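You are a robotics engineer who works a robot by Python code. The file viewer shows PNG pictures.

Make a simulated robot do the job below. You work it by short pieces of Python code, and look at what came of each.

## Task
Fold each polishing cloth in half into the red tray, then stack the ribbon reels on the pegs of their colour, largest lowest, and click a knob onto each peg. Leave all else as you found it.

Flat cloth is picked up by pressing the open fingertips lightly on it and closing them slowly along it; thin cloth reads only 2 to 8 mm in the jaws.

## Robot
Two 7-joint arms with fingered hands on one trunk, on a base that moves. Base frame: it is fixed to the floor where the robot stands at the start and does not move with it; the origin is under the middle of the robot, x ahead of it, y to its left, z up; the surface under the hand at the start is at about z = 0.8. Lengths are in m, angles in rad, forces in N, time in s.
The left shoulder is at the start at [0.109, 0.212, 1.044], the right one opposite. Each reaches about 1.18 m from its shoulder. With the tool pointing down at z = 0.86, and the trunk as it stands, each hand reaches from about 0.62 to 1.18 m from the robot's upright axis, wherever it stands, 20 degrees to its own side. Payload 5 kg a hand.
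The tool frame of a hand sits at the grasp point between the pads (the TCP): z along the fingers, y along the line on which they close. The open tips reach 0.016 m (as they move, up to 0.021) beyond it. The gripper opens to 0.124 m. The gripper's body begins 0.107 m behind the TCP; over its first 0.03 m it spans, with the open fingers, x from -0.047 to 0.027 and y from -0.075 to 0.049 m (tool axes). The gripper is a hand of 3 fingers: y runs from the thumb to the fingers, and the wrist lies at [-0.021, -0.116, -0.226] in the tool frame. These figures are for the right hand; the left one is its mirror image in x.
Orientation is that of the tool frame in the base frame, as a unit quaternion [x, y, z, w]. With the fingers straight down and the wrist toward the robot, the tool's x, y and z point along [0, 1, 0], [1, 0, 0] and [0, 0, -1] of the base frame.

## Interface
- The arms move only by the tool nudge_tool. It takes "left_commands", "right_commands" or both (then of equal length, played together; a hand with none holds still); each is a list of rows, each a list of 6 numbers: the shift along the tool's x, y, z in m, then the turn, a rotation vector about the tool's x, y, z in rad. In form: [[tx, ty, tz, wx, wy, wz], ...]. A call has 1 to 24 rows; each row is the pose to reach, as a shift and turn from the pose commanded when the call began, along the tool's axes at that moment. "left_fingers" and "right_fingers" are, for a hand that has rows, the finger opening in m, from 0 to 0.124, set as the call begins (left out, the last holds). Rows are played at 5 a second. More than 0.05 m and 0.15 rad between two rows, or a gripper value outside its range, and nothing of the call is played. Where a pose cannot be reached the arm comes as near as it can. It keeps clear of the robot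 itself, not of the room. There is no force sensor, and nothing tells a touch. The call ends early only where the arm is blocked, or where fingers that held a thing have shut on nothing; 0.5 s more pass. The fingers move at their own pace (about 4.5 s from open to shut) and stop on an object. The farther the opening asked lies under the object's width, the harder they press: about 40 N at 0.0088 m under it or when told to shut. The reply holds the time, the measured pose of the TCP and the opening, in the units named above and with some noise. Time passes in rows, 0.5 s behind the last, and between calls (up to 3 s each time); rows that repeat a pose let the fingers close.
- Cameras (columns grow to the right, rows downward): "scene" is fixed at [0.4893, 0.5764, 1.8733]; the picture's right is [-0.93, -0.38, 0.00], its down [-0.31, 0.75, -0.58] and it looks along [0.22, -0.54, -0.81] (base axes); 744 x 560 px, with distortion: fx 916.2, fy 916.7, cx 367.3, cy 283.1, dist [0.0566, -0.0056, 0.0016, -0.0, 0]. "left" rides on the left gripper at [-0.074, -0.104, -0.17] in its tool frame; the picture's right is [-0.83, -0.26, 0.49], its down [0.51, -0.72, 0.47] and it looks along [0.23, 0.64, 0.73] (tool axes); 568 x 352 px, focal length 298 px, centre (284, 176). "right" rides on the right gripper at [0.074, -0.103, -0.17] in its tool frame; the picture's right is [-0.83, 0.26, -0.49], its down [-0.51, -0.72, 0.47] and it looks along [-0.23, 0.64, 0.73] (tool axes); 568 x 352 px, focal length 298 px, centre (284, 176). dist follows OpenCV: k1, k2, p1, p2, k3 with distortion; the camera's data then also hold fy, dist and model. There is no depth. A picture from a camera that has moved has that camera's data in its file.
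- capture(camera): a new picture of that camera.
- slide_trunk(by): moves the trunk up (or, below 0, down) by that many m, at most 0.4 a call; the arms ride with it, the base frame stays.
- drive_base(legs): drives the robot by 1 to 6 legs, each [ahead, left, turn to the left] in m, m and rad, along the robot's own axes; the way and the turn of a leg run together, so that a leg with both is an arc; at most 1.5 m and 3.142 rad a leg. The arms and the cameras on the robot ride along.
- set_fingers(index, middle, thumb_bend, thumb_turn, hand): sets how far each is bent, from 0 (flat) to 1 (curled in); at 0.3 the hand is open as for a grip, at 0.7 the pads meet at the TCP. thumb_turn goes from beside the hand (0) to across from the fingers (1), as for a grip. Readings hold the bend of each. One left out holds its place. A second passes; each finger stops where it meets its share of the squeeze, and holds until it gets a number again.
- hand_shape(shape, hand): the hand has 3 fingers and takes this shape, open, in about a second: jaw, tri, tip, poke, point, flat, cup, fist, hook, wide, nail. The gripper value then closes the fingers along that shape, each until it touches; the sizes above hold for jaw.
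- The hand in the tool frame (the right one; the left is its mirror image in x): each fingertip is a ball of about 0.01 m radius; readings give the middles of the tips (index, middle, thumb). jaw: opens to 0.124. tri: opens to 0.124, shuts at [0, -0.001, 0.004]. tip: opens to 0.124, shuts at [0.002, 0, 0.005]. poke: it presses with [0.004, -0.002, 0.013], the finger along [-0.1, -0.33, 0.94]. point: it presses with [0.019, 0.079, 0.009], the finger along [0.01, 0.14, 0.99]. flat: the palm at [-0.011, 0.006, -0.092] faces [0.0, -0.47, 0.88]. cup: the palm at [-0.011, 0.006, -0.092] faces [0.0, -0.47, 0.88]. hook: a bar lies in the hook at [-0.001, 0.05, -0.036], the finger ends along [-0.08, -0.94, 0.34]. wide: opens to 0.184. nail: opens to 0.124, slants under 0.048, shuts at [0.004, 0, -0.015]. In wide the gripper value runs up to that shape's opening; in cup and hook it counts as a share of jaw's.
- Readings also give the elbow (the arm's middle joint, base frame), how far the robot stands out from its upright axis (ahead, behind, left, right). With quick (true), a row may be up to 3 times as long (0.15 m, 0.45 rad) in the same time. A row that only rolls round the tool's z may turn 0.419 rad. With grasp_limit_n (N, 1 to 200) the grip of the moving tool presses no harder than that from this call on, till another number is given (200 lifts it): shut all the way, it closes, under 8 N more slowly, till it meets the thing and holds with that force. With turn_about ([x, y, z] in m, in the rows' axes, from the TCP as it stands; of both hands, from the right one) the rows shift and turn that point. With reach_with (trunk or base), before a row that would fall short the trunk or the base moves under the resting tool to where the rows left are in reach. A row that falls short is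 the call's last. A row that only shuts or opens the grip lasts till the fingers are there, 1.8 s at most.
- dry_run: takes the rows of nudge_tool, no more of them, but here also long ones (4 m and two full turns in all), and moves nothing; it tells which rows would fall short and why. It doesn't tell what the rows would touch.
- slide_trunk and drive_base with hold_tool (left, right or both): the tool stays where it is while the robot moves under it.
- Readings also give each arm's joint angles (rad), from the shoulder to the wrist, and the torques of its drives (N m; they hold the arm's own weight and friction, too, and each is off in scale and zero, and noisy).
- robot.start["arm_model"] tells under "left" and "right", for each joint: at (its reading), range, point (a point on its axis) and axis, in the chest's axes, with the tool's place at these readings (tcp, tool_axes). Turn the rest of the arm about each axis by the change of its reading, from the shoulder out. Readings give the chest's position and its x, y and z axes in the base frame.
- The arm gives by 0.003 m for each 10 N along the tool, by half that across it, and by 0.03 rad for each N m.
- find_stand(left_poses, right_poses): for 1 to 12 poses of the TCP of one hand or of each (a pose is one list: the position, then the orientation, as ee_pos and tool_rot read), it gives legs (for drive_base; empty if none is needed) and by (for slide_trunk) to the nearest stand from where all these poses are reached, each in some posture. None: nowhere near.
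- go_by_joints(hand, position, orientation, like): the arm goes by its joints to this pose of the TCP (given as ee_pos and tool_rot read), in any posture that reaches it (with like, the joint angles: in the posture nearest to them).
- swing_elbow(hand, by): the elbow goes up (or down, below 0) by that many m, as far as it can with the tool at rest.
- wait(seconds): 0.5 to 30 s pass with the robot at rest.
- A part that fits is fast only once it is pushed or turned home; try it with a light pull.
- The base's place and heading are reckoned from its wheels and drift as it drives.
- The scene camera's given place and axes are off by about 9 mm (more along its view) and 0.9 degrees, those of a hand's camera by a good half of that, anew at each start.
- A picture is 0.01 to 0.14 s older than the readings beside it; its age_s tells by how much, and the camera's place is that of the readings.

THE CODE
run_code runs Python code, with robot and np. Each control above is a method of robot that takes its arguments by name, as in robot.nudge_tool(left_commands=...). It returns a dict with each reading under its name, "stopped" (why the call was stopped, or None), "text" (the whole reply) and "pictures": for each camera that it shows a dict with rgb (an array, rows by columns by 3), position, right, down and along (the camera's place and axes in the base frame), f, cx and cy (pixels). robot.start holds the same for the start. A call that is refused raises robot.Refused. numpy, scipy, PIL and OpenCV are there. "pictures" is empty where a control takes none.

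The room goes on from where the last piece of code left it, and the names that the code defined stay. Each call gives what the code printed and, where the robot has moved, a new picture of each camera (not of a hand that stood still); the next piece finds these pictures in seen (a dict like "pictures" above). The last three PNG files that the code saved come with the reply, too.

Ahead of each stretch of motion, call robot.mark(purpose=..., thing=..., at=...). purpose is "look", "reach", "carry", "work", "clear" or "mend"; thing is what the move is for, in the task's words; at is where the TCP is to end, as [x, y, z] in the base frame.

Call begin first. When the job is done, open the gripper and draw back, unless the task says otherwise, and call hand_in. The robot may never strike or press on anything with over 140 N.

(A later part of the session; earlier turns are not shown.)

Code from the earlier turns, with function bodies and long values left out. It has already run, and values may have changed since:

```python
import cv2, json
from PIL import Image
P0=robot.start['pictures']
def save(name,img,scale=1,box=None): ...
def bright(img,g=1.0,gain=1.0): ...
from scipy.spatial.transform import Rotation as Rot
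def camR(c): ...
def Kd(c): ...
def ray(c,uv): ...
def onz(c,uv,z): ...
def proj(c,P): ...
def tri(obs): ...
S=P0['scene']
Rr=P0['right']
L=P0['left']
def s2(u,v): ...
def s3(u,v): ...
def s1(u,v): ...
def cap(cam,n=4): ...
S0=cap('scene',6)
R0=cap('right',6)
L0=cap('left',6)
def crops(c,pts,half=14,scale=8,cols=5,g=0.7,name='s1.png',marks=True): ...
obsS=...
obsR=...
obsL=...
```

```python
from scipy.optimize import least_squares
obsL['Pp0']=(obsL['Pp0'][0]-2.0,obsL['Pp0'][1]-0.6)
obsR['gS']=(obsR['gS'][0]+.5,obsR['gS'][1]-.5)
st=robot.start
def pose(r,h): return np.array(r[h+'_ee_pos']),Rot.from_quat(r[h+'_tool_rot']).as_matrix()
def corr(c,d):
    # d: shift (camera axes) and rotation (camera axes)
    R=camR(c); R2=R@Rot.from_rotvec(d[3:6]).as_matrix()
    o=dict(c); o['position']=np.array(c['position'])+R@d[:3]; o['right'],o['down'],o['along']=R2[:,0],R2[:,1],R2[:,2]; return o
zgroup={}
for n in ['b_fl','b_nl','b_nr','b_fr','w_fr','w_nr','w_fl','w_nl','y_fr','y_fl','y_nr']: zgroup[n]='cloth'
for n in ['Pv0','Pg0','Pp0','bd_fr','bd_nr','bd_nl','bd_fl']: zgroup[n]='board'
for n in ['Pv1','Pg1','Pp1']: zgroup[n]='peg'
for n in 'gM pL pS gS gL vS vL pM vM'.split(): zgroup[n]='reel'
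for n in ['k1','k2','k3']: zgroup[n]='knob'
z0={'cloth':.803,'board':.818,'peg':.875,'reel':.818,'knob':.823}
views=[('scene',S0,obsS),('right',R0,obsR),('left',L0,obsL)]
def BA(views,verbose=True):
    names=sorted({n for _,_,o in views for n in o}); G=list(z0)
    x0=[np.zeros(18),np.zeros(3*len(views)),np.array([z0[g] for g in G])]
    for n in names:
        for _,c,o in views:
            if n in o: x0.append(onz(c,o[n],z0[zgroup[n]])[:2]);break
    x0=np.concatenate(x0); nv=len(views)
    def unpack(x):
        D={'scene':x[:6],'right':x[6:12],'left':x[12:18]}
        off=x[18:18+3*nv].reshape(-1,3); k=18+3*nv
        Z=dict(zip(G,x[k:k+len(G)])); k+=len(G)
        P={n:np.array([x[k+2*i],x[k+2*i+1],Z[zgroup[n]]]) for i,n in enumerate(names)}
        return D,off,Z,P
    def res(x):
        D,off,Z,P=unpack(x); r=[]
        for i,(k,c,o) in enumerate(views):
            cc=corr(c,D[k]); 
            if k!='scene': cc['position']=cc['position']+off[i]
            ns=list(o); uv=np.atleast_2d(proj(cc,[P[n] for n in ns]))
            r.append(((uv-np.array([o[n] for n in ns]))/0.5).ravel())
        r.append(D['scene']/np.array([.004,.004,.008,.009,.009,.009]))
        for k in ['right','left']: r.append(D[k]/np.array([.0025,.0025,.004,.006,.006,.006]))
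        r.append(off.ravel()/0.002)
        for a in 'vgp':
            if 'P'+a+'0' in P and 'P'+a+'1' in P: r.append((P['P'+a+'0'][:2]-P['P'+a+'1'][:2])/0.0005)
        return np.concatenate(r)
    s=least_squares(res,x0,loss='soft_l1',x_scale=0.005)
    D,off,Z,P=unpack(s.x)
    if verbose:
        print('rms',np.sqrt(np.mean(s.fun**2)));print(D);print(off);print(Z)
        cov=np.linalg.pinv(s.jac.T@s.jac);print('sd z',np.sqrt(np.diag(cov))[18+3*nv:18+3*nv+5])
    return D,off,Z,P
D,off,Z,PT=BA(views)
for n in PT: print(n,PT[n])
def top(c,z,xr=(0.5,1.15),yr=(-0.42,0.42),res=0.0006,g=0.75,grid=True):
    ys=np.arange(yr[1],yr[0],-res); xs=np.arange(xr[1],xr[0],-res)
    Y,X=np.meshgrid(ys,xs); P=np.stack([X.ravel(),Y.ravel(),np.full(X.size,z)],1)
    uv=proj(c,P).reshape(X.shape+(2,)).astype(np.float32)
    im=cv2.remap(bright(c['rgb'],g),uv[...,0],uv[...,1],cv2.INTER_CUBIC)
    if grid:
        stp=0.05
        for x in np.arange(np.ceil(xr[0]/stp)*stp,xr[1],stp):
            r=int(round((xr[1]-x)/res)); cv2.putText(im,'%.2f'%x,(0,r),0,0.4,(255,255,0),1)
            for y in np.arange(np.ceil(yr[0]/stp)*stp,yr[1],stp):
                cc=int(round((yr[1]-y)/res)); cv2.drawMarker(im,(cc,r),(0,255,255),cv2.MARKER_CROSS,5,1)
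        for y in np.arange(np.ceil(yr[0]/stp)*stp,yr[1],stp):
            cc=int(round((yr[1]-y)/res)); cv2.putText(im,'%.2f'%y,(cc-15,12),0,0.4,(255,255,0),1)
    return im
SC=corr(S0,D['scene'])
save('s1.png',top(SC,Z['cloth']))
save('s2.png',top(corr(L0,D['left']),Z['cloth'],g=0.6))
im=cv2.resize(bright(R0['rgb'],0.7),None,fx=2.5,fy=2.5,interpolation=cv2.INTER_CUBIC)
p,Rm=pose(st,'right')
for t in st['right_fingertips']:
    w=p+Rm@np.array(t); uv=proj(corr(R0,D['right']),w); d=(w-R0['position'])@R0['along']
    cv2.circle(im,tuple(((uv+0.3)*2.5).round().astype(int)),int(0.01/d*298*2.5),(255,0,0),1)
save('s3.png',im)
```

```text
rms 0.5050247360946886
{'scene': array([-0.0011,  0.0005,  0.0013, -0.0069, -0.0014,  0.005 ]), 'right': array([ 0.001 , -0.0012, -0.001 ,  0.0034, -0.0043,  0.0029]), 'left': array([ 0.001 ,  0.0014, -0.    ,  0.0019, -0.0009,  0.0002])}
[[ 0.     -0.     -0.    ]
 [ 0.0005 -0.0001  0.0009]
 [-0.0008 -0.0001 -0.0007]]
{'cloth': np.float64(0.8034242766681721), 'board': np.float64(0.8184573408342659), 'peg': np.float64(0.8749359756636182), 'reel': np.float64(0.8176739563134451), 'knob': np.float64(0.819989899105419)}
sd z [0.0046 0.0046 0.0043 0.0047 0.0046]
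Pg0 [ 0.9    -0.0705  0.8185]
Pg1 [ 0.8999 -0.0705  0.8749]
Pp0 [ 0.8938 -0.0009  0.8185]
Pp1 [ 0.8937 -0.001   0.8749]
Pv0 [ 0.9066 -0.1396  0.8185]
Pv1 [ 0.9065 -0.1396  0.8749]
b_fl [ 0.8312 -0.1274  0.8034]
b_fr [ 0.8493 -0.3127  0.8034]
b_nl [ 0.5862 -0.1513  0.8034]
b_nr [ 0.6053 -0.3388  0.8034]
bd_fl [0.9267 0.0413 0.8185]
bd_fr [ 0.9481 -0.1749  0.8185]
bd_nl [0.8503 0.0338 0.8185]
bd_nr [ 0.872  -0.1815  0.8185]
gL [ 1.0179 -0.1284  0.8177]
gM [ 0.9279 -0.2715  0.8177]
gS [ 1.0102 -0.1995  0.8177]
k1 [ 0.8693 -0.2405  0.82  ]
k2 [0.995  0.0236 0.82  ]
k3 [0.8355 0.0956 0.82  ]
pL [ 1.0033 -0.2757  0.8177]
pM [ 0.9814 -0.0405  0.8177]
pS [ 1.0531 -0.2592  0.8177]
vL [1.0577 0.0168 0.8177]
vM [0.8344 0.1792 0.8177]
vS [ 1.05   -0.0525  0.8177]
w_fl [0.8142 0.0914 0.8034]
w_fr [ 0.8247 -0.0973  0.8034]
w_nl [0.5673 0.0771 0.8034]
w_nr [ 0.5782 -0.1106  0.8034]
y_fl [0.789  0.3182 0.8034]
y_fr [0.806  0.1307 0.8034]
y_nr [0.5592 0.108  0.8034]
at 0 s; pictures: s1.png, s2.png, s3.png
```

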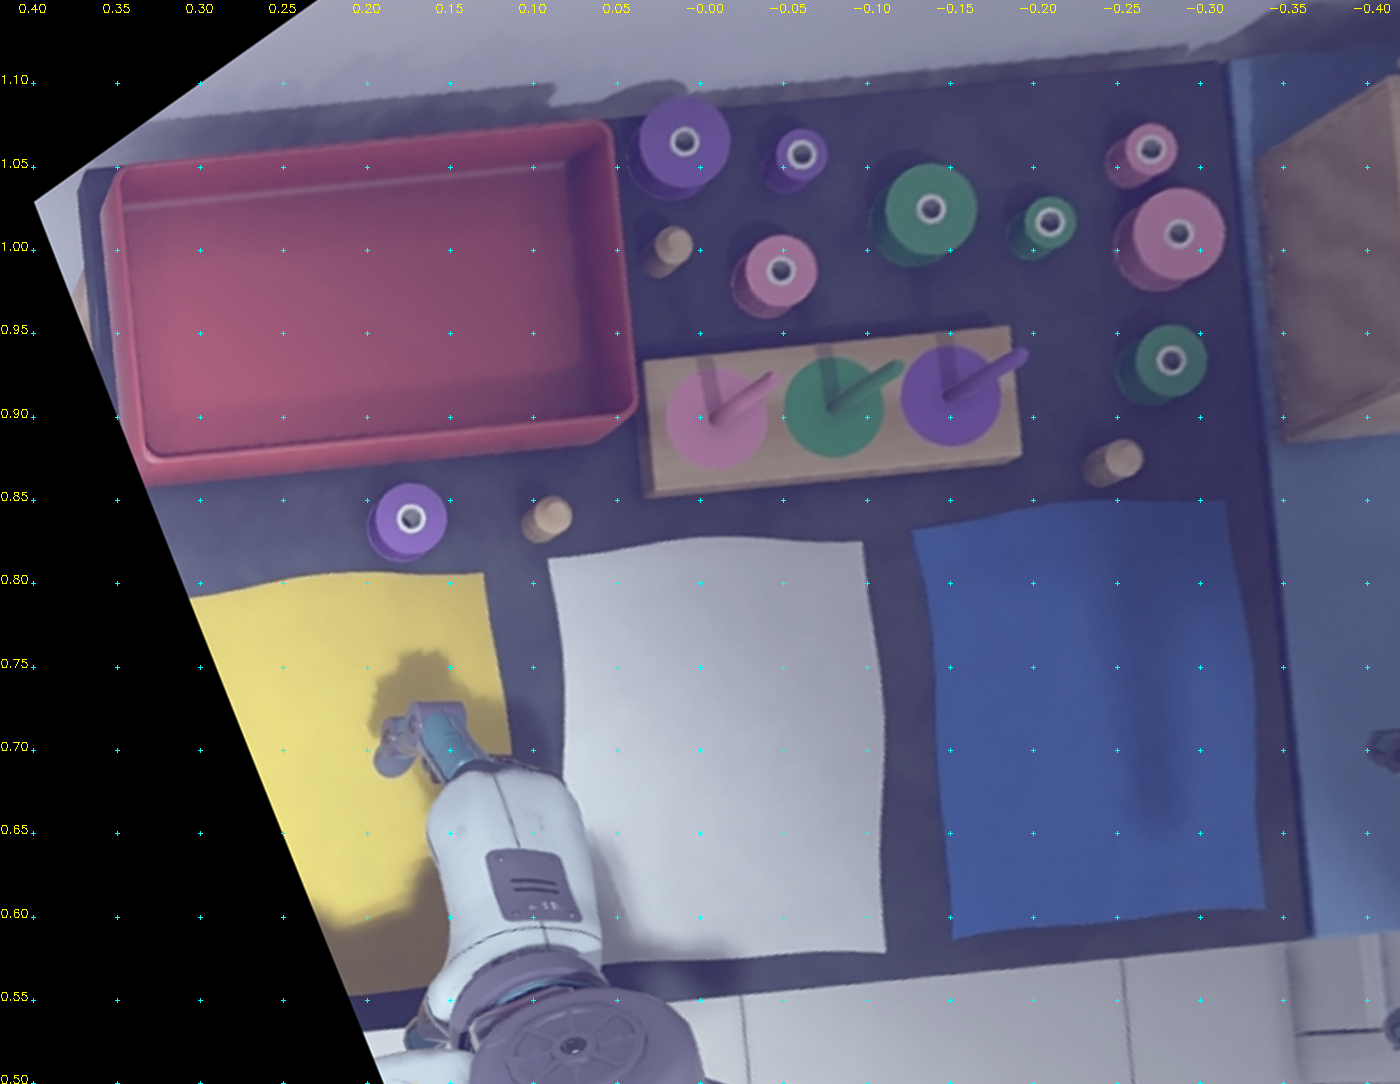

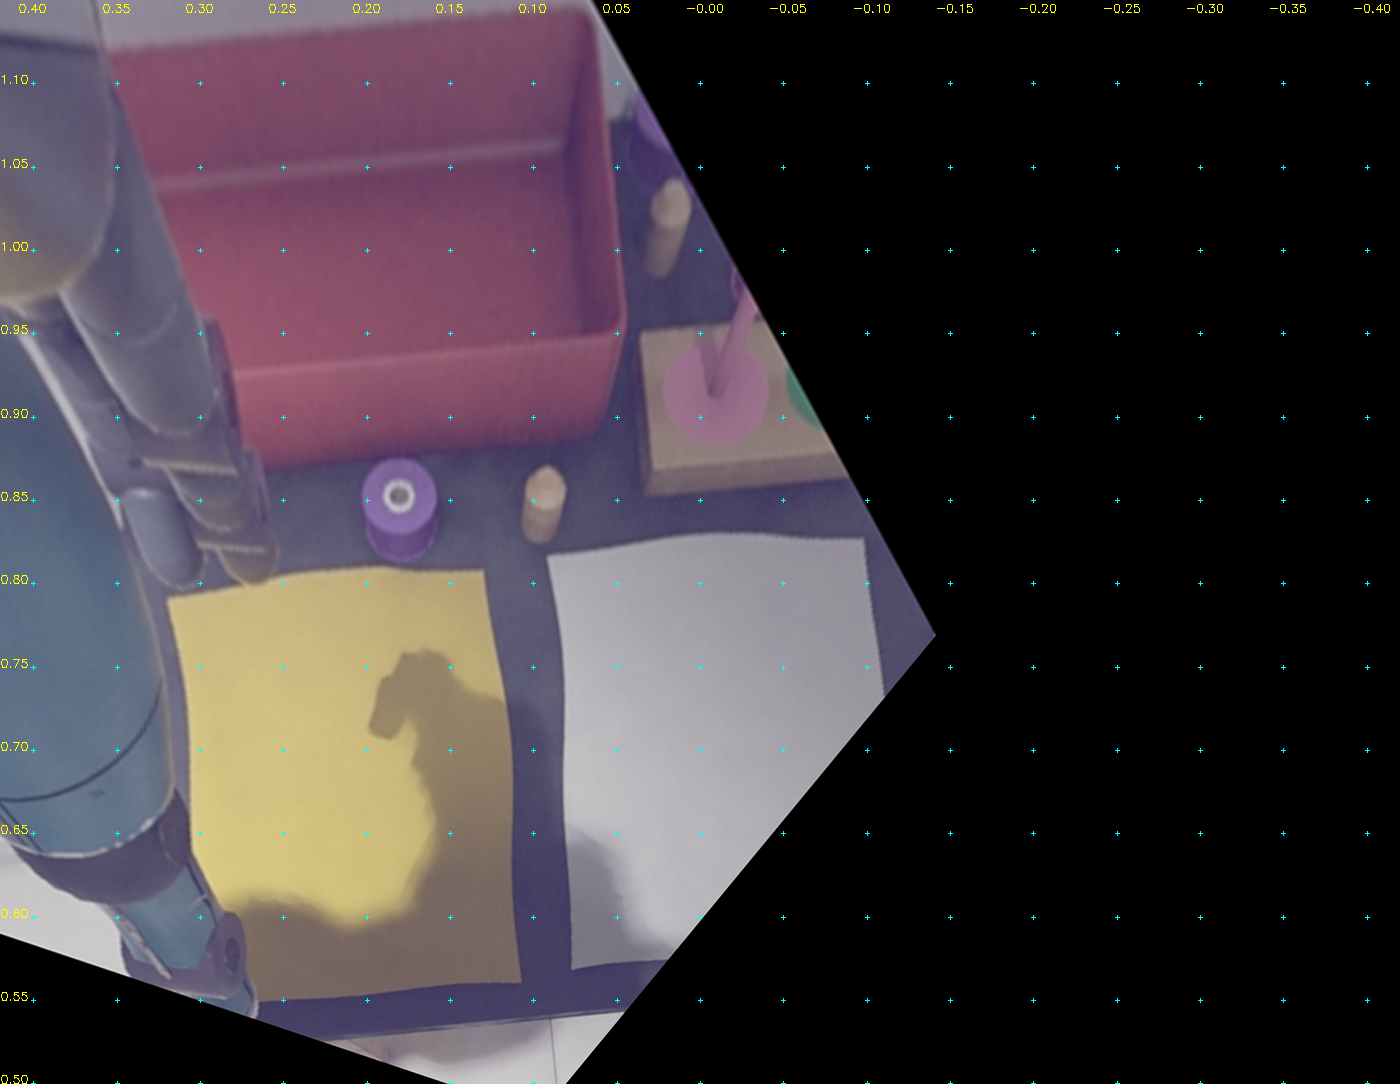

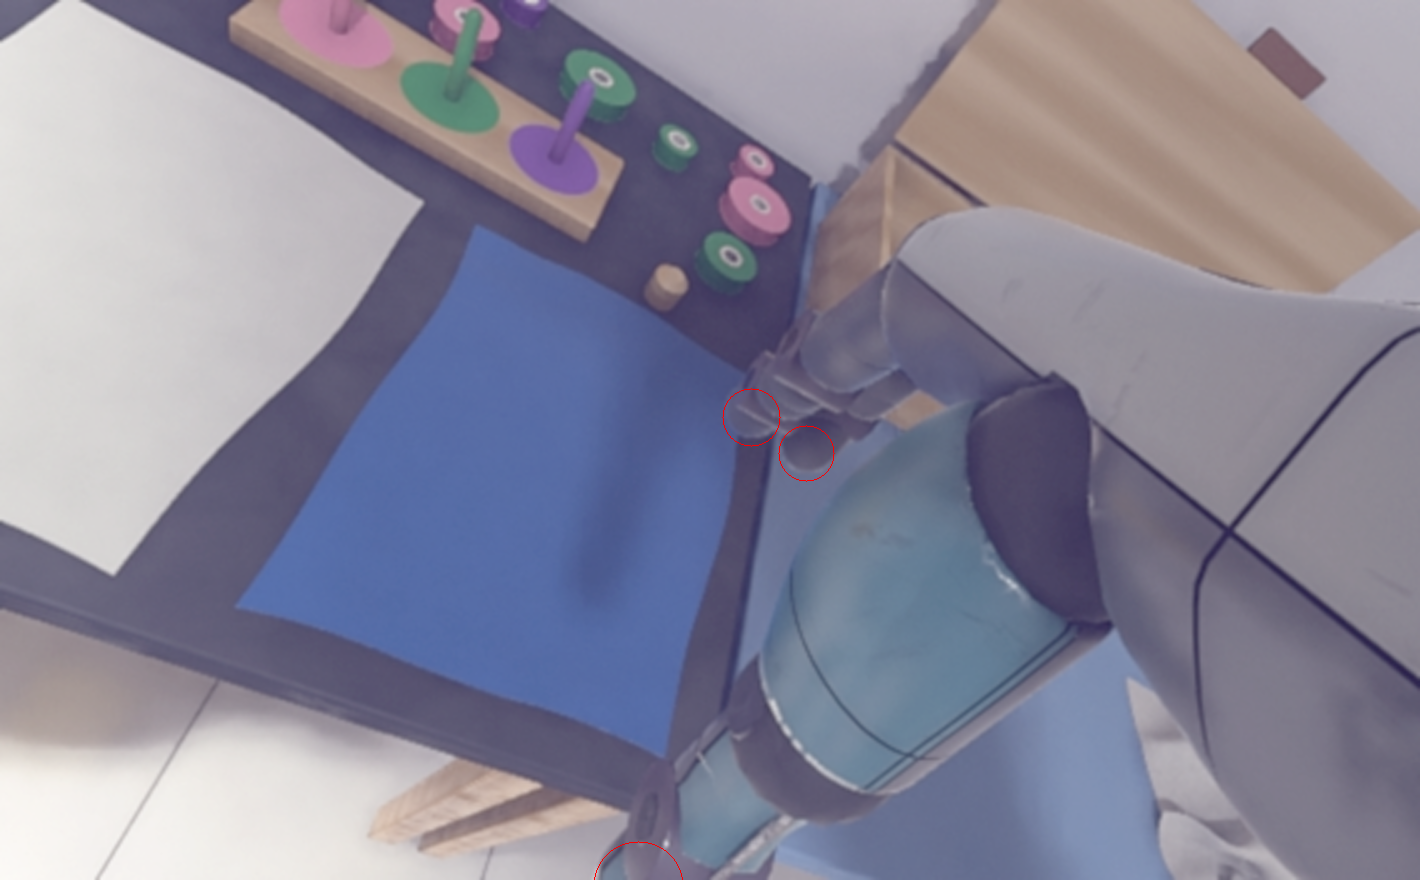

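```python
LC=corr(L0,D['left'])
def s4(u,v): return (u/4-.375,300+v/4-.375)
print('rim nr',tri([(SC,s4(948,188)),(LC,s3(890,80))]))
print('rim fr',tri([(SC,s4(487,74)),(LC,s3(778,7))]))
for n,uv in [('rim fr',s4(483,72)),('rim nr',s4(950,184)),('rim nl',s4(590,1020)),('rim fl',s4(52,858))]:
    print(n,onz(SC,uv,0.842))
for n,uv in [('floor fr',s4(505,155)),('floor fl',s4(120,878))]:
    print(n,onz(SC,uv,0.806),onz(SC,uv,0.812))
print('floor fr tri',tri([(SC,s4(505,155)),(LC,s3(788,57))]))
Rdown=np.array([[0,1,0],[1,0,0],[0,0,-1.]])
def ori(yaw=0,roll=0,pitch=0):
    return (Rot.from_euler('z',yaw,degrees=True)*Rot.from_euler('x',roll,degrees=True)*Rot.from_euler('y',pitch,degrees=True)).as_matrix()@Rdown
CMD={h:pose(st,h) for h in ['left','right']}
def rowsfor(h,poses):
    p0,R0_=CMD[h]
    return [list(map(float,np.r_[R0_.T@(np.array(p)-p0),Rot.from_matrix(R0_.T@R).as_rotvec()])) for p,R in poses]
def dry(left=None,right=None):
    kw={}
    if left: kw['left_commands']=rowsfor('left',left)
    if right: kw['right_commands']=rowsfor('right',right)
    try:
        r=robot.dry_run(**kw); return r['text']
    except robot.Refused as e: return 'REFUSED '+str(e)
def pair(c,yaw,half,z,roll=0,dy=0,pitch=0):
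    a=np.radians(yaw); l=np.array([-np.sin(a),np.cos(a),0]); c=np.array([c[0],c[1],z])
    return (c+half*l,ori(yaw-dy,-roll,pitch)),(c-half*l,ori(yaw+dy,roll,pitch))
for roll,dy in [(0,0),(10,0),(15,0),(20,0),(0,20),(10,10)]:
    a=pair((0.696,-0.013),3.2,0.072,0.87,roll,dy);b=pair((0.696,-0.013),3.2,0.072,0.82,roll,dy)
    print(roll,dy,dry([a[0],b[0]],[a[1],b[1]]))
```

```text
rim nr (array([0.8863, 0.0617, 0.8505]), [np.float64(0.000869371372681086), np.float64(0.0008693713726809306)])
rim fr (array([1.0505, 0.0774, 0.8452]), [np.float64(0.0004690715574338666), np.float64(0.0004690715574338399)])
rim fr [1.0541 0.0752 0.842 ]
rim nr [0.8894 0.0568 0.842 ]
rim nl [0.8587 0.3417 0.842 ]
rim fl [1.0273 0.3568 0.842 ]
floor fr [1.0493 0.0842 0.806 ] [1.0461 0.087  0.812 ]
floor fl [1.0236 0.347  0.806 ] [1.0206 0.3483 0.812 ]
floor fr tri (array([1.0464, 0.087 , 0.8112]), [np.float64(0.00037466221725178253), np.float64(0.0003746622172517029)])
0 0 every row is in reach
left fingertips at the last pose, as now bent (base frame): [[0.763, 0.054, 0.816], [0.762, 0.079, 0.815], [0.62, 0.055, 0.818]]
right fingertips at the last pose, as now bent (base frame): [[0.771, -0.072, 0.815], [0.773, -0.097, 0.814], [0.628, -0.089, 0.818]]
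10 0 every row is in reach
left fingertips at the last pose, as now bent (base frame): [[0.763, 0.053, 0.817], [0.762, 0.078, 0.812], [0.62, 0.054, 0.818]]
right fingertips at the last pose, as now bent (base frame): [[0.771, -0.071, 0.817], [0.773, -0.096, 0.812], [0.628, -0.088, 0.818]]
15 0 every row is in reach
left fingertips at the last pose, as now bent (base frame): [[0.763, 0.053, 0.818], [0.762, 0.077, 0.811], [0.62, 0.054, 0.818]]
right fingertips at the last pose, as now bent (base frame): [[0.771, -0.071, 0.818], [0.773, -0.095, 0.811], [0.628, -0.088, 0.818]]
20 0 every row is in reach
left fingertips at the last pose, as now bent (base frame): [[0.763, 0.053, 0.819], [0.762, 0.076, 0.81], [0.62, 0.054, 0.818]]
right fingertips at the last pose, as now bent (base frame): [[0.771, -0.071, 0.819], [0.773, -0.094, 0.809], [0.628, -0.088, 0.818]]
0 20 every row is in reach
left fingertips at the last pose, as now bent (base frame): [[0.757, 0.03, 0.816], [0.764, 0.054, 0.815], [0.623, 0.08, 0.818]]
right fingertips at the last pose, as now bent (base frame): [[0.762, -0.049, 0.815], [0.773, -0.071, 0.814], [0.634, -0.113, 0.818]]
10 10 every row is in reach
left fingertips at the last pose, as now bent (base frame): [[0.761, 0.041, 0.817], [0.764, 0.065, 0.812], [0.62, 0.067, 0.818]]
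right fingertips at the last pose, as now bent (base frame): [[0.767, -0.059, 0.817], [0.774, -0.083, 0.812], [0.63, -0.101, 0.818]]
at 0 s; pictures: scene
```

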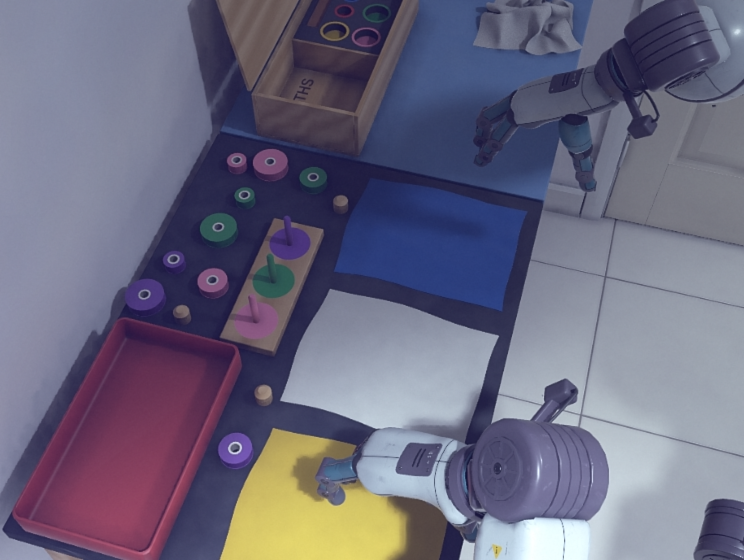

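```python
for half in [0.06,0.05,0.035,0.02]:
    a=pair((0.696,-0.013),3.2,half,0.87,0,0)
    print(half,dry([a[0]],[a[1]]).split('\n')[0])
for nm,c,yaw in [('white',(0.696,-0.013),3.2),('blue',(0.718,-0.235),5.8),('yellow',(0.674,0.21),5.3)]:
  for roll,dy in [(14,0)]:
    seq=[pair(c,yaw,0.072,0.87,roll,dy),pair(c,yaw,0.072,0.82,roll,dy),pair(c,yaw,0.072,0.96,roll,dy),pair((0.8,0.19),5.8,0.072,0.96,roll,dy),pair((0.99,0.21),5.8,0.072,0.92,roll,dy),pair((1.0,0.21),5.8,0.072,0.83,roll,dy)]
    print(nm,roll,dy,dry([s[0] for s in seq],[s[1] for s in seq]))
save('s1.png',bright(S0['rgb'],0.75),4,(450,0,744,220))
save('s2.png',bright(S0['rgb'],0.75),4,(300,360,640,560))
```

```text
0.06 every row is in reach
0.05 left hand would fall short: row 1 (row 1: the arm would meet the other arm; short by 0.008 m and 0.0 rad; another posture of the arm reaches the last pose; with reach_with the robot looks for a place from which the rows are in reach)
0.035 left hand would fall short: row 1 (row 1: the arm would meet the other arm; short by 0.021 m and 0.0 rad; another posture of the arm reaches the last pose; with reach_with the robot looks for a place from which the rows are in reach)
0.02 left hand would fall short: row 1 (row 1: the arm would meet the other arm; short by 0.042 m and 0.017 rad; another posture of the arm reaches the last pose; with reach_with the robot looks for a place from which the rows are in reach)
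white 14 0 every row is in reach
left fingertips at the last pose, as now bent (base frame): [[1.064, 0.279, 0.828], [1.062, 0.303, 0.821], [0.921, 0.274, 0.828]]
right fingertips at the last pose, as now bent (base frame): [[1.077, 0.155, 0.827], [1.081, 0.131, 0.82], [0.936, 0.132, 0.827]]
blue 14 0 every row is in reach
left fingertips at the last pose, as now bent (base frame): [[1.064, 0.279, 0.828], [1.062, 0.303, 0.821], [0.921, 0.274, 0.828]]
right fingertips at the last pose, as now bent (base frame): [[1.077, 0.155, 0.827], [1.081, 0.131, 0.82], [0.936, 0.132, 0.827]]
yellow 14 0 every row is in reach
left fingertips at the last pose, as now bent (base frame): [[1.064, 0.279, 0.828], [1.062, 0.303, 0.821], [0.921, 0.274, 0.828]]
right fingertips at the last pose, as now bent (base frame): [[1.077, 0.155, 0.827], [1.081, 0.131, 0.82], [0.936, 0.132, 0.827]]
at 0 s; pictures: scene, s1.png, s2.png
```

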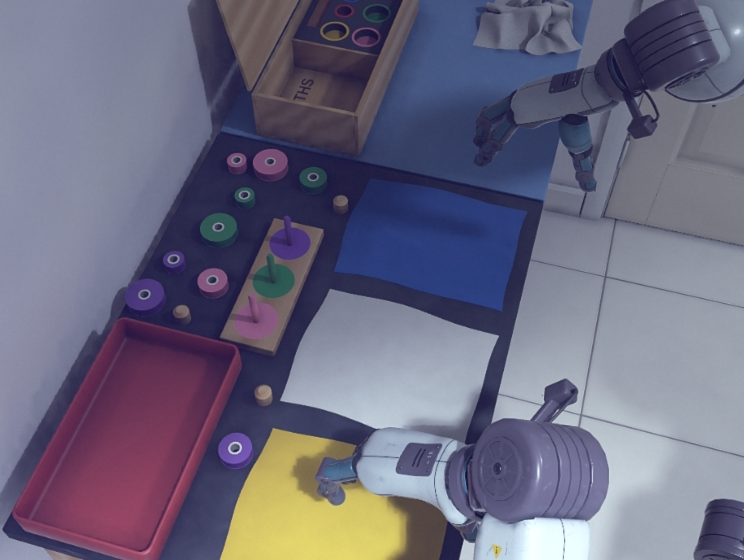

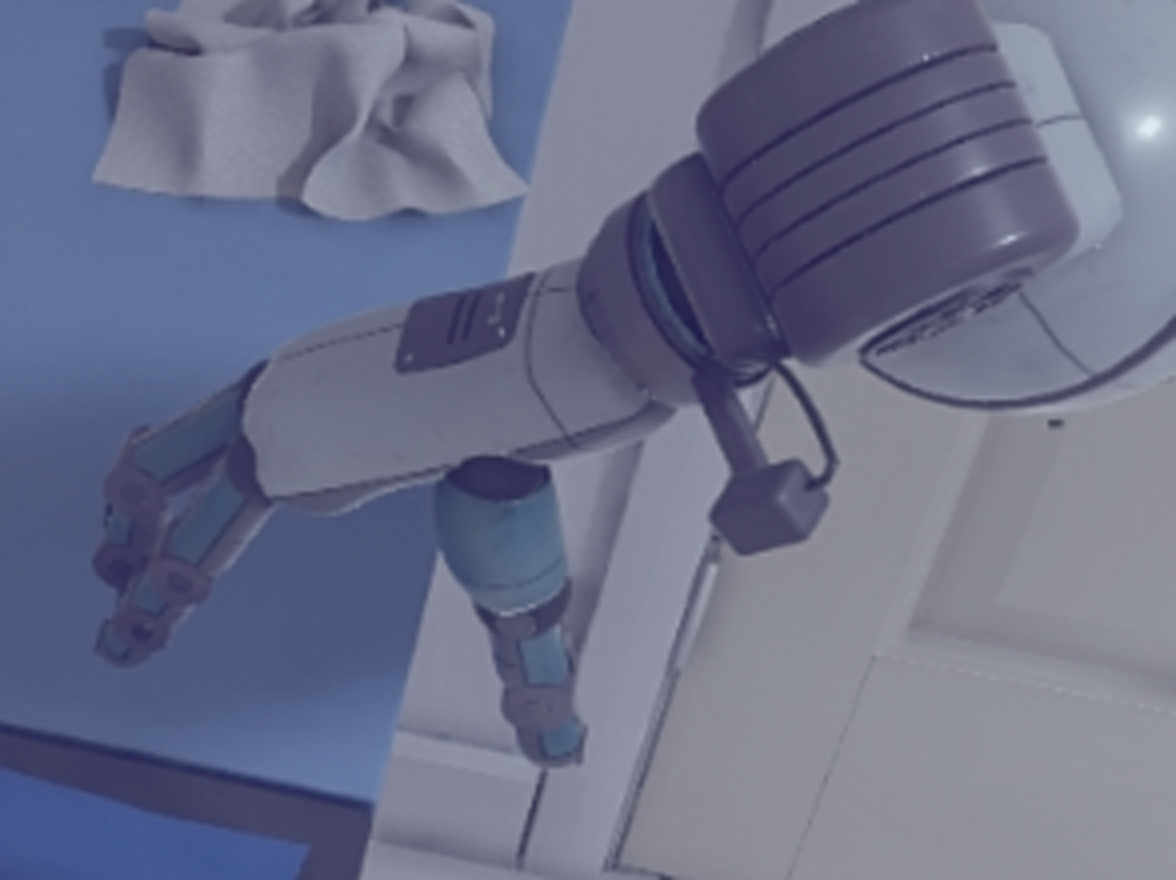

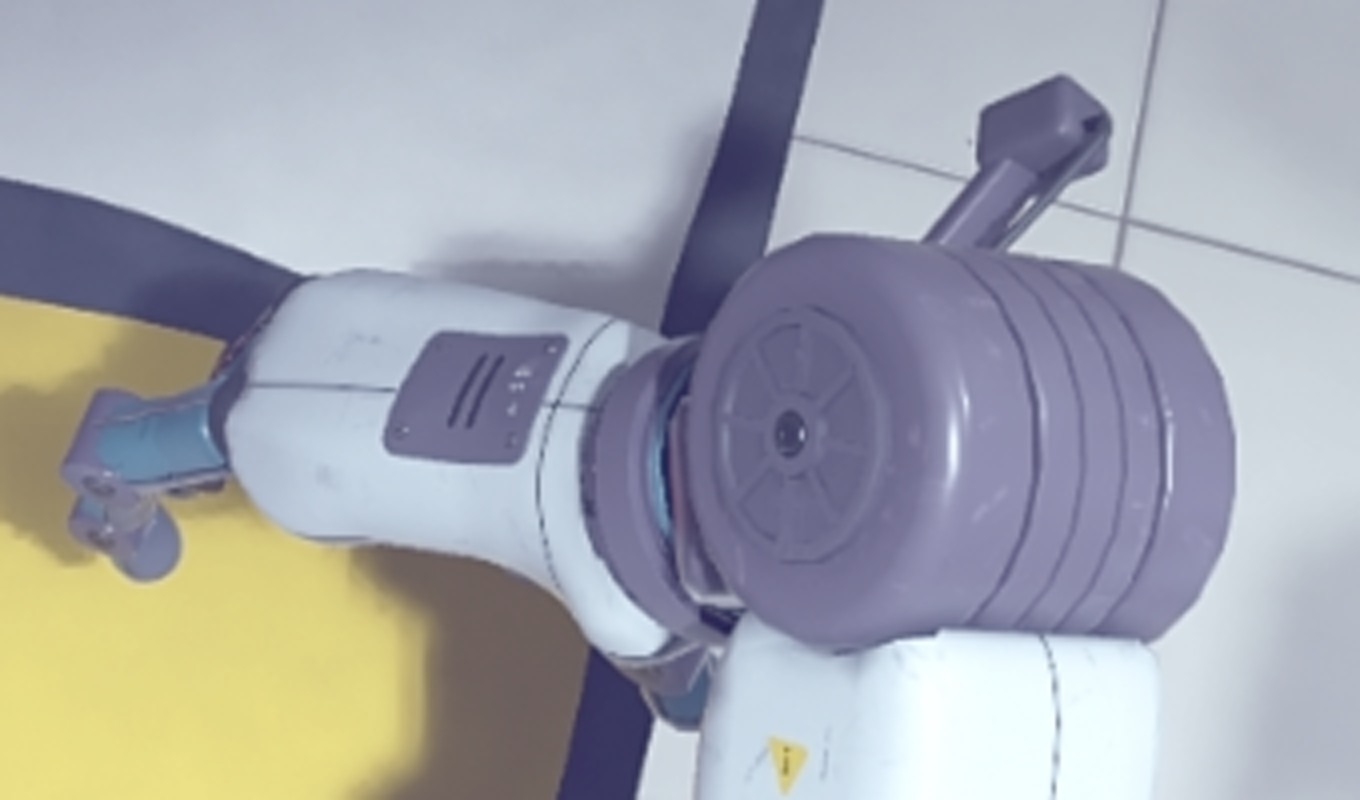

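```python
from scipy.spatial.transform import Slerp
LAST={'r':st}
def rounded(ps,rad=0.03):
    ps=[np.array(p,float) for p in ps]; out=[ps[0]]
    for i in range(1,len(ps)-1):
        a,b,c=ps[i-1],ps[i],ps[i+1]
        la,lc=np.linalg.norm(a-b),np.linalg.norm(c-b)
        if la<1e-6 or lc<1e-6: out.append(b); continue
        ra=min(rad,la*(0.5 if i>1 else 0.7)); rc=min(rad,lc*(0.5 if i<len(ps)-2 else 0.7))
        p0=b+(a-b)/la*ra; p2=b+(c-b)/lc*rc
        for t in np.linspace(0,1,15): out.append((1-t)**2*p0+2*t*(1-t)*b+t*t*p2)
    out.append(ps[-1]); return np.array(out)
def ease(n,a=0.25,b=0.3):
    t=np.linspace(0,1,401); v=np.minimum(1,np.minimum((t+0.02)/(a+0.02),(1.02-t)/(b+0.02)))
    s=np.r_[0,np.cumsum((v[1:]+v[:-1])/2)]; s/=s[-1]
    return np.interp(np.arange(1,n+1)/n,t,s)
def path(h,vias,R=None,n=10,fr=(0,1),rad=0.03,ea=(0.25,0.3),start=None):
    p0,R0_=CMD[h] if start is None else start
    if R is None: R=R0_
    pl=rounded([p0]+list(vias),rad); s=np.r_[0,np.cumsum(np.linalg.norm(np.diff(pl,axis=0),axis=1))]
    u=ease(n,*ea); sl=Slerp([0,1],Rot.from_matrix([R0_,R])); out=[]
    for k in u:
        p=np.array([np.interp(k*s[-1],s,pl[:,j]) for j in range(3)]) if s[-1]>1e-9 else pl[-1]
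        out.append((p,sl(np.clip((k-fr[0])/(fr[1]-fr[0]),0,1)).as_matrix()))
    return out
def steps(h,poses):
    pr=[CMD[h]]+list(poses)
    return max(np.linalg.norm(a[0]-b[0]) for a,b in zip(pr,pr[1:])),max(Rot.from_matrix(a[1].T@b[1]).magnitude() for a,b in zip(pr,pr[1:]))
def report(r,hs):
    print('t',r.get('t'),'stopped',r['stopped'])
    for h in hs:
        p,R=pose(r,h)
        print(h,'pos',p,'err mm',((p-CMD[h][0])*1000).round(1),'rot err',Rot.from_matrix(R@CMD[h][1].T).as_rotvec().round(3),'w',r[h+'_gripper_width'])
        print('   tips',r[h+'_fingertips'],'bend',r[h+'_bend'],'tq',r[h+'_joint torques'])
def play(left=None,right=None,lf=None,rf=None,quiet=False,**kw):
    hs=[]
    for h,ps,f in [('left',left,lf),('right',right,rf)]:
        if ps:
            kw[h+'_commands']=rowsfor(h,ps); hs.append(h)
            if f is not None: kw[h+'_fingers']=float(f)
    r=robot.nudge_tool(**kw); LAST['r']=r
    for h,ps in [('left',left),('right',right)]:
        if ps: CMD[h]=(np.array(ps[-1][0],float),ps[-1][1])
    if r['stopped']:
        print('STOPPED:',r['text'])
    if not quiet: report(r,hs)
    return r
def tipsw(r,h):
    p,R=pose(r,h); return np.array([p+R@np.array(t) for t in r[h+'_fingertips']])
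def clothmid(a):
    fl,fr,nl,nr=[PT[a+'_'+k][:2] for k in ['fl','fr','nl','nr']]
    d=(fl+fr-nl-nr)/2
    return (fl+fr+nl+nr)/4,np.degrees(np.arctan2(d[1],d[0])),np.linalg.norm(d)
print(clothmid('w'),clothmid('b'))
cw,yw,_=clothmid('w'); cw=cw+np.array([0,-0.0035])
ROLL,DY,HALF=8,5,0.070
a=pair(cw,yw,HALF,0.855,ROLL,DY)
pl=path('left',[a[0][0]+[0,0,0.03],a[0][0]],a[0][1],n=12,fr=(0,0.8))
pr=path('right',[a[1][0]+[0,0,0.03],a[1][0]],a[1][1],n=12,fr=(0,0.8))
print(steps('left',pl),steps('right',pr),dry(pl,pr).split('\n')[0])
robot.mark(purpose='reach',thing='white polishing cloth',at=[float(a[1][0][0]),float(a[1][0][1]),0.82])
r=play(pl,pr,0.045,0.045)
print(r['text'])
```

```text
(array([ 0.6961, -0.0099]), np.float64(3.199951091627847), np.float64(0.2470763276585863)) (array([ 0.718 , -0.2325]), np.float64(5.83221598061943), np.float64(0.24578859507584047))
(np.float64(0.02584747053890799), 0.019954245542886533) (np.float64(0.02878603090563428), 0.028539081735474973) every row is in reach
t 2.9 stopped None
left pos [0.6923 0.0563 0.855 ] err mm [ 0.1 -0.2  0. ] rot err [-0.002 -0.002  0.002] w 0.0446
   tips [[-0.0078, 0.0319, 0.005], [0.0146, 0.0322, 0.0046], [0.0006, -0.0334, 0.0046]] bend [0.55, 0.55, 0.56, 1.0] tq [36.76, 5.4, 17.97, 3.55, -1.06, 0.79, -0.09]
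right pos [ 0.6996 -0.0832  0.8546] err mm [-0.4  0.  -0.4] rot err [-0.001  0.001  0.   ] w 0.0452
   tips [[0.0082, 0.0309, 0.0046], [-0.0147, 0.0319, 0.004], [-0.0004, -0.0338, 0.0044]] bend [0.55, 0.56, 0.56, 1.0] tq [33.64, 9.96, 15.57, 5.75, -0.8, -1.18, 0.33]
t: 2.9
left_ee_pos: [0.6923, 0.0563, 0.855]
left_tool_rot: [0.716, 0.695, -0.05, 0.05]
left_gripper_width: 0.0446
left_shape: jaw
left_bend: [0.55, 0.55, 0.56, 1.0]
left_fingertips: [[-0.0078, 0.0319, 0.005], [0.0146, 0.0322, 0.0046], [0.0006, -0.0334, 0.0046]]
left_joint angles: [1.768, 0.696, -0.946, 2.206, 0.846, -1.691, 1.208]
left_joint torques: [36.76, 5.4, 17.97, 3.55, -1.06, 0.79, -0.09]
left_elbow: [0.462, 0.497, 0.8869]
right_ee_pos: [0.6996, -0.0832, 0.8546]
right_tool_rot: [0.653, 0.754, 0.045, -0.053]
right_gripper_width: 0.0452
right_shape: jaw
right_bend: [0.55, 0.56, 0.56, 1.0]
right_fingertips: [[0.0082, 0.0309, 0.0046], [-0.0147, 0.0319, 0.004], [-0.0004, -0.0338, 0.0044]]
right_joint angles: [1.684, 0.728, -0.829, 2.183, -2.246, 1.639, -2.131]
right_joint torques: [33.64, 9.96, 15.57, 5.75, -0.8, -1.18, 0.33]
right_elbow: [0.4401, -0.5101, 0.866]
left joints allow a turn about the tool's z of: [4.189, -1.745]
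right joints allow a turn about the tool's z of: [5.411, -0.698]
trunk travel left (down, up): [-0.232, 0.331]
robot x, y, heading: [0.001, 0.0007, -0.001]
stands out: [0.78, 0.3, 0.59, 0.6]
chest position: [0.0928, -0.0001, 1.0554]
chest axes: [[0.7848, 0.0, -0.6198], [0.0, 1.0, 0.0], [0.6198, 0.0, 0.7848]]
at 3 s; pictures: scene, right, left
```

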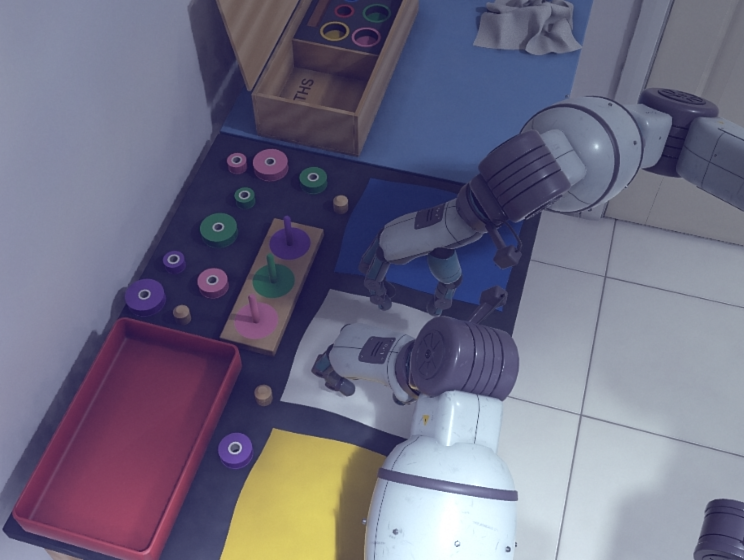

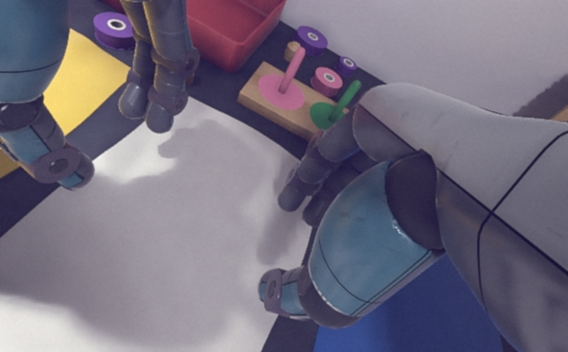

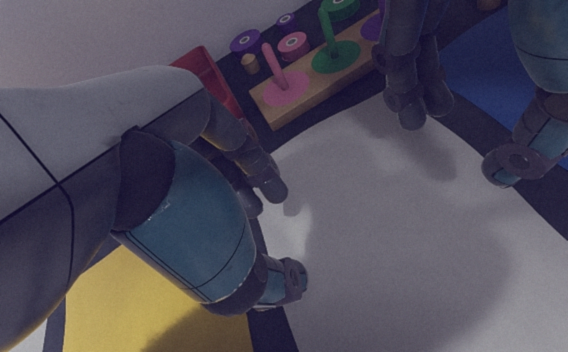

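```python
S1=cap('scene');R1=cap('right');L1=cap('left')
def vis(c,k,names):
    cc=corr(c,D[k]); return {n:tuple(proj(cc,PT[n])) for n in names}
oR=vis(R1,'right',['vM','vL','vS','pM','Pp0','Pp1','Pg1','bd_nl','bd_fl','y_fr','k2'])
oL=vis(L1,'left',['vL','vS','pM','gL','Pp0','Pp1','Pg0','Pg1','bd_nl','bd_fl','k2','b_fl'])
print(list(oR),list(oL))
crops(R1,list(oR.values()),cols=6,name='s1.png');crops(L1,list(oL.values()),cols=6,g=0.55,name='s2.png')
def tipdraw(c,k,r,sc=2.5,g=0.6):
    im=cv2.resize(bright(c['rgb'],g),None,fx=sc,fy=sc,interpolation=cv2.INTER_CUBIC); cc=corr(c,D[k])
    for h in ['left','right']:
        for w in tipsw(r,h):
            uv=proj(cc,w); d=np.linalg.norm(w-cc['position'])
            cv2.circle(im,tuple(((uv+0.5)*sc-0.5).round().astype(int)),int(0.01/d*c['f']*sc),(255,0,0),1)
    return im
save('s3.png',np.vstack([tipdraw(R1,'right',r,2.2),tipdraw(L1,'left',r,2.2,0.5)]))
```

```text
['vM', 'vL', 'vS', 'pM', 'Pp0', 'Pp1', 'Pg1', 'bd_nl', 'bd_fl', 'y_fr', 'k2'] ['vL', 'vS', 'pM', 'gL', 'Pp0', 'Pp1', 'Pg0', 'Pg1', 'bd_nl', 'bd_fl', 'k2', 'b_fl']
at 3 s; pictures: s1.png, s2.png, s3.png
```

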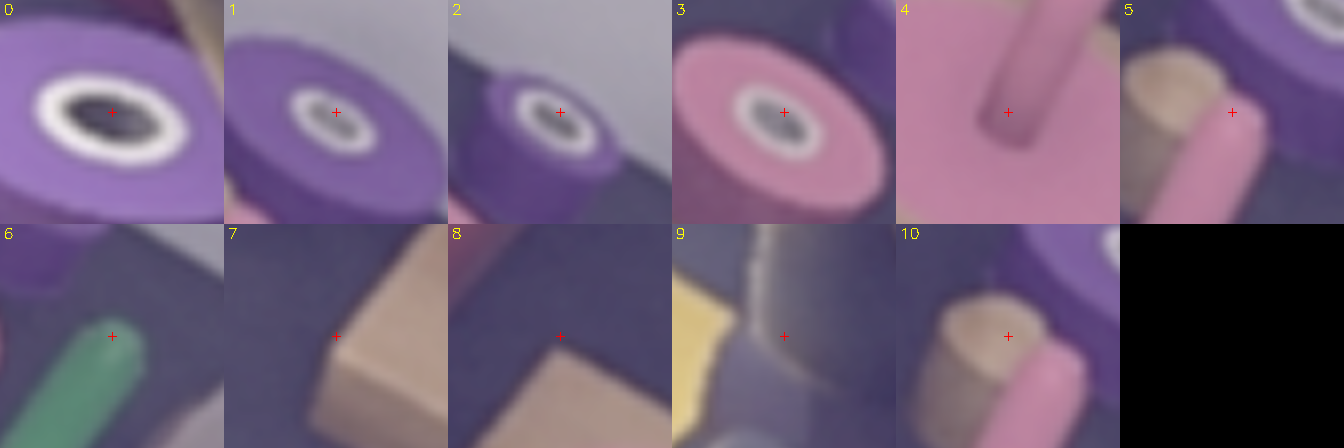

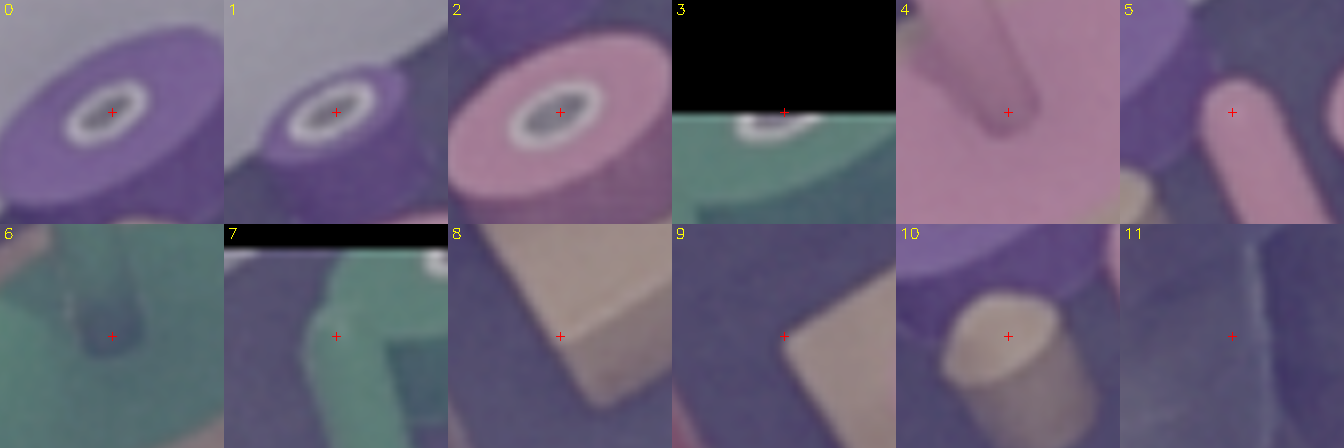

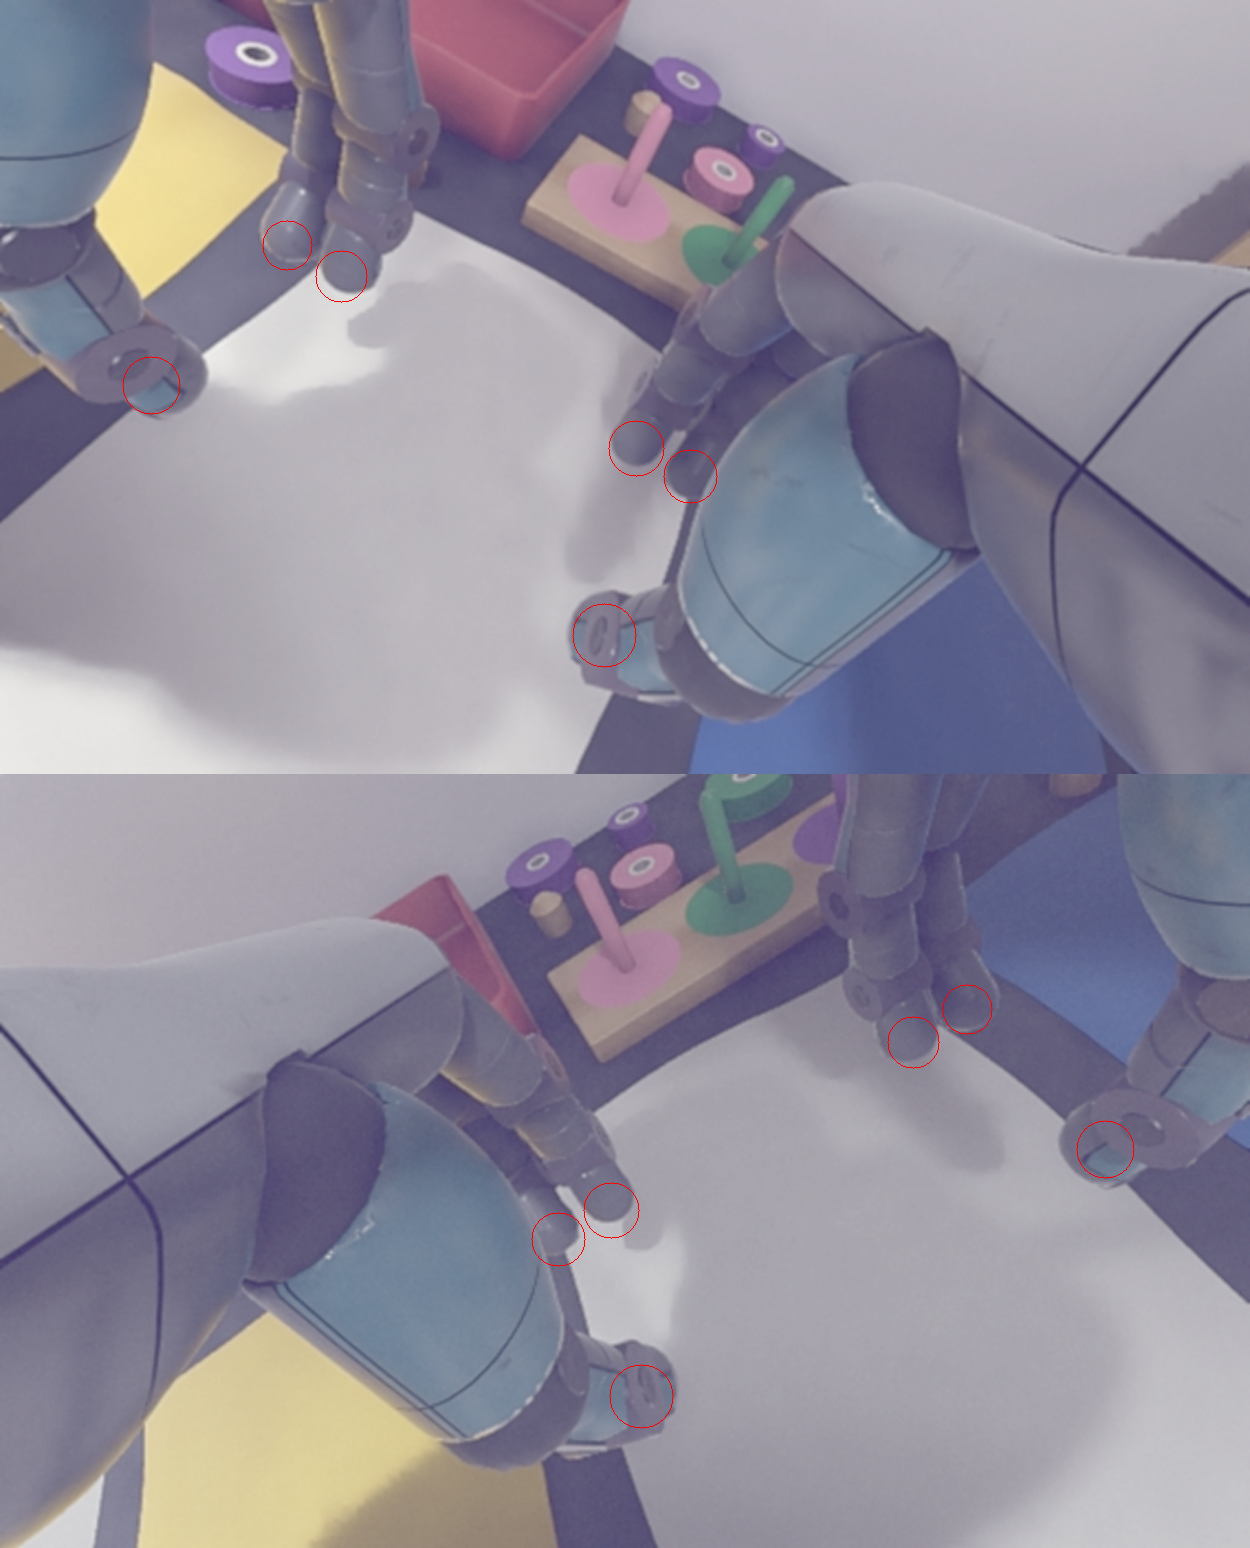

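```python
def adj(o,offs): return {n:(o[n][0]+d[0]/8,o[n][1]+d[1]/8) for n,d in offs.items()}
oR1=adj(oR,{'vM':(0,7),'vL':(-3,8),'vS':(-4,9),'pM':(-4,10),'Pp0':(-2,16),'Pp1':(1,10),'Pg1':(-1,11),'bd_nl':(-6,11),'bd_fl':(-4,11),'k2':(-14,-2)})
oL1=adj(oL,{'vL':(-6,2),'vS':(-5,0),'pM':(-5,2),'Pp0':(0,0),'Pp1':(7,-1),'Pg0':(-1,-3),'Pg1':(3,0),'bd_nl':(6,11),'bd_fl':(-1,8),'k2':(-7,-1)})
views+=[('right',R1,oR1),('left',L1,oL1)]
D,off,Z,PT=BA(views)
print(clothmid('w'))
SC=corr(S1,D['scene'])
save('s1.png',tipdraw(S1,'scene',r,4,0.7)[900:1800,1100:2200])
for h in ['left','right']: print(h,tipsw(r,h))
```

```text
rms 0.553161359856834
{'scene': array([-0.0006,  0.0004,  0.0023, -0.0072, -0.0011,  0.0024]), 'right': array([ 0.001 , -0.0009, -0.0008,  0.004 , -0.0042,  0.0003]), 'left': array([ 0.0004,  0.0012,  0.0003, -0.0004,  0.0024,  0.0017])}
[[-0.     -0.      0.    ]
 [ 0.0002 -0.0003  0.0004]
 [-0.0009  0.     -0.0004]
 [ 0.0002  0.0001  0.0003]
 [ 0.0003  0.0001 -0.0001]]
{'cloth': np.float64(0.8028859384788882), 'board': np.float64(0.8176077706401823), 'peg': np.float64(0.8742304963428843), 'reel': np.float64(0.8169881171209663), 'knob': np.float64(0.8201767296297907)}
sd z [0.0039 0.0038 0.0035 0.0039 0.0039]
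(array([ 0.6951, -0.0102]), np.float64(3.2550494968301815), np.float64(0.24663878520742813))
left [[0.7239 0.0469 0.8512]
 [0.7249 0.0691 0.8485]
 [0.6589 0.0572 0.8503]]
right [[ 0.7289 -0.0701  0.8511]
 [ 0.7332 -0.0925  0.8486]
 [ 0.6661 -0.0878  0.8502]]
at 3 s; pictures: s1.png
```

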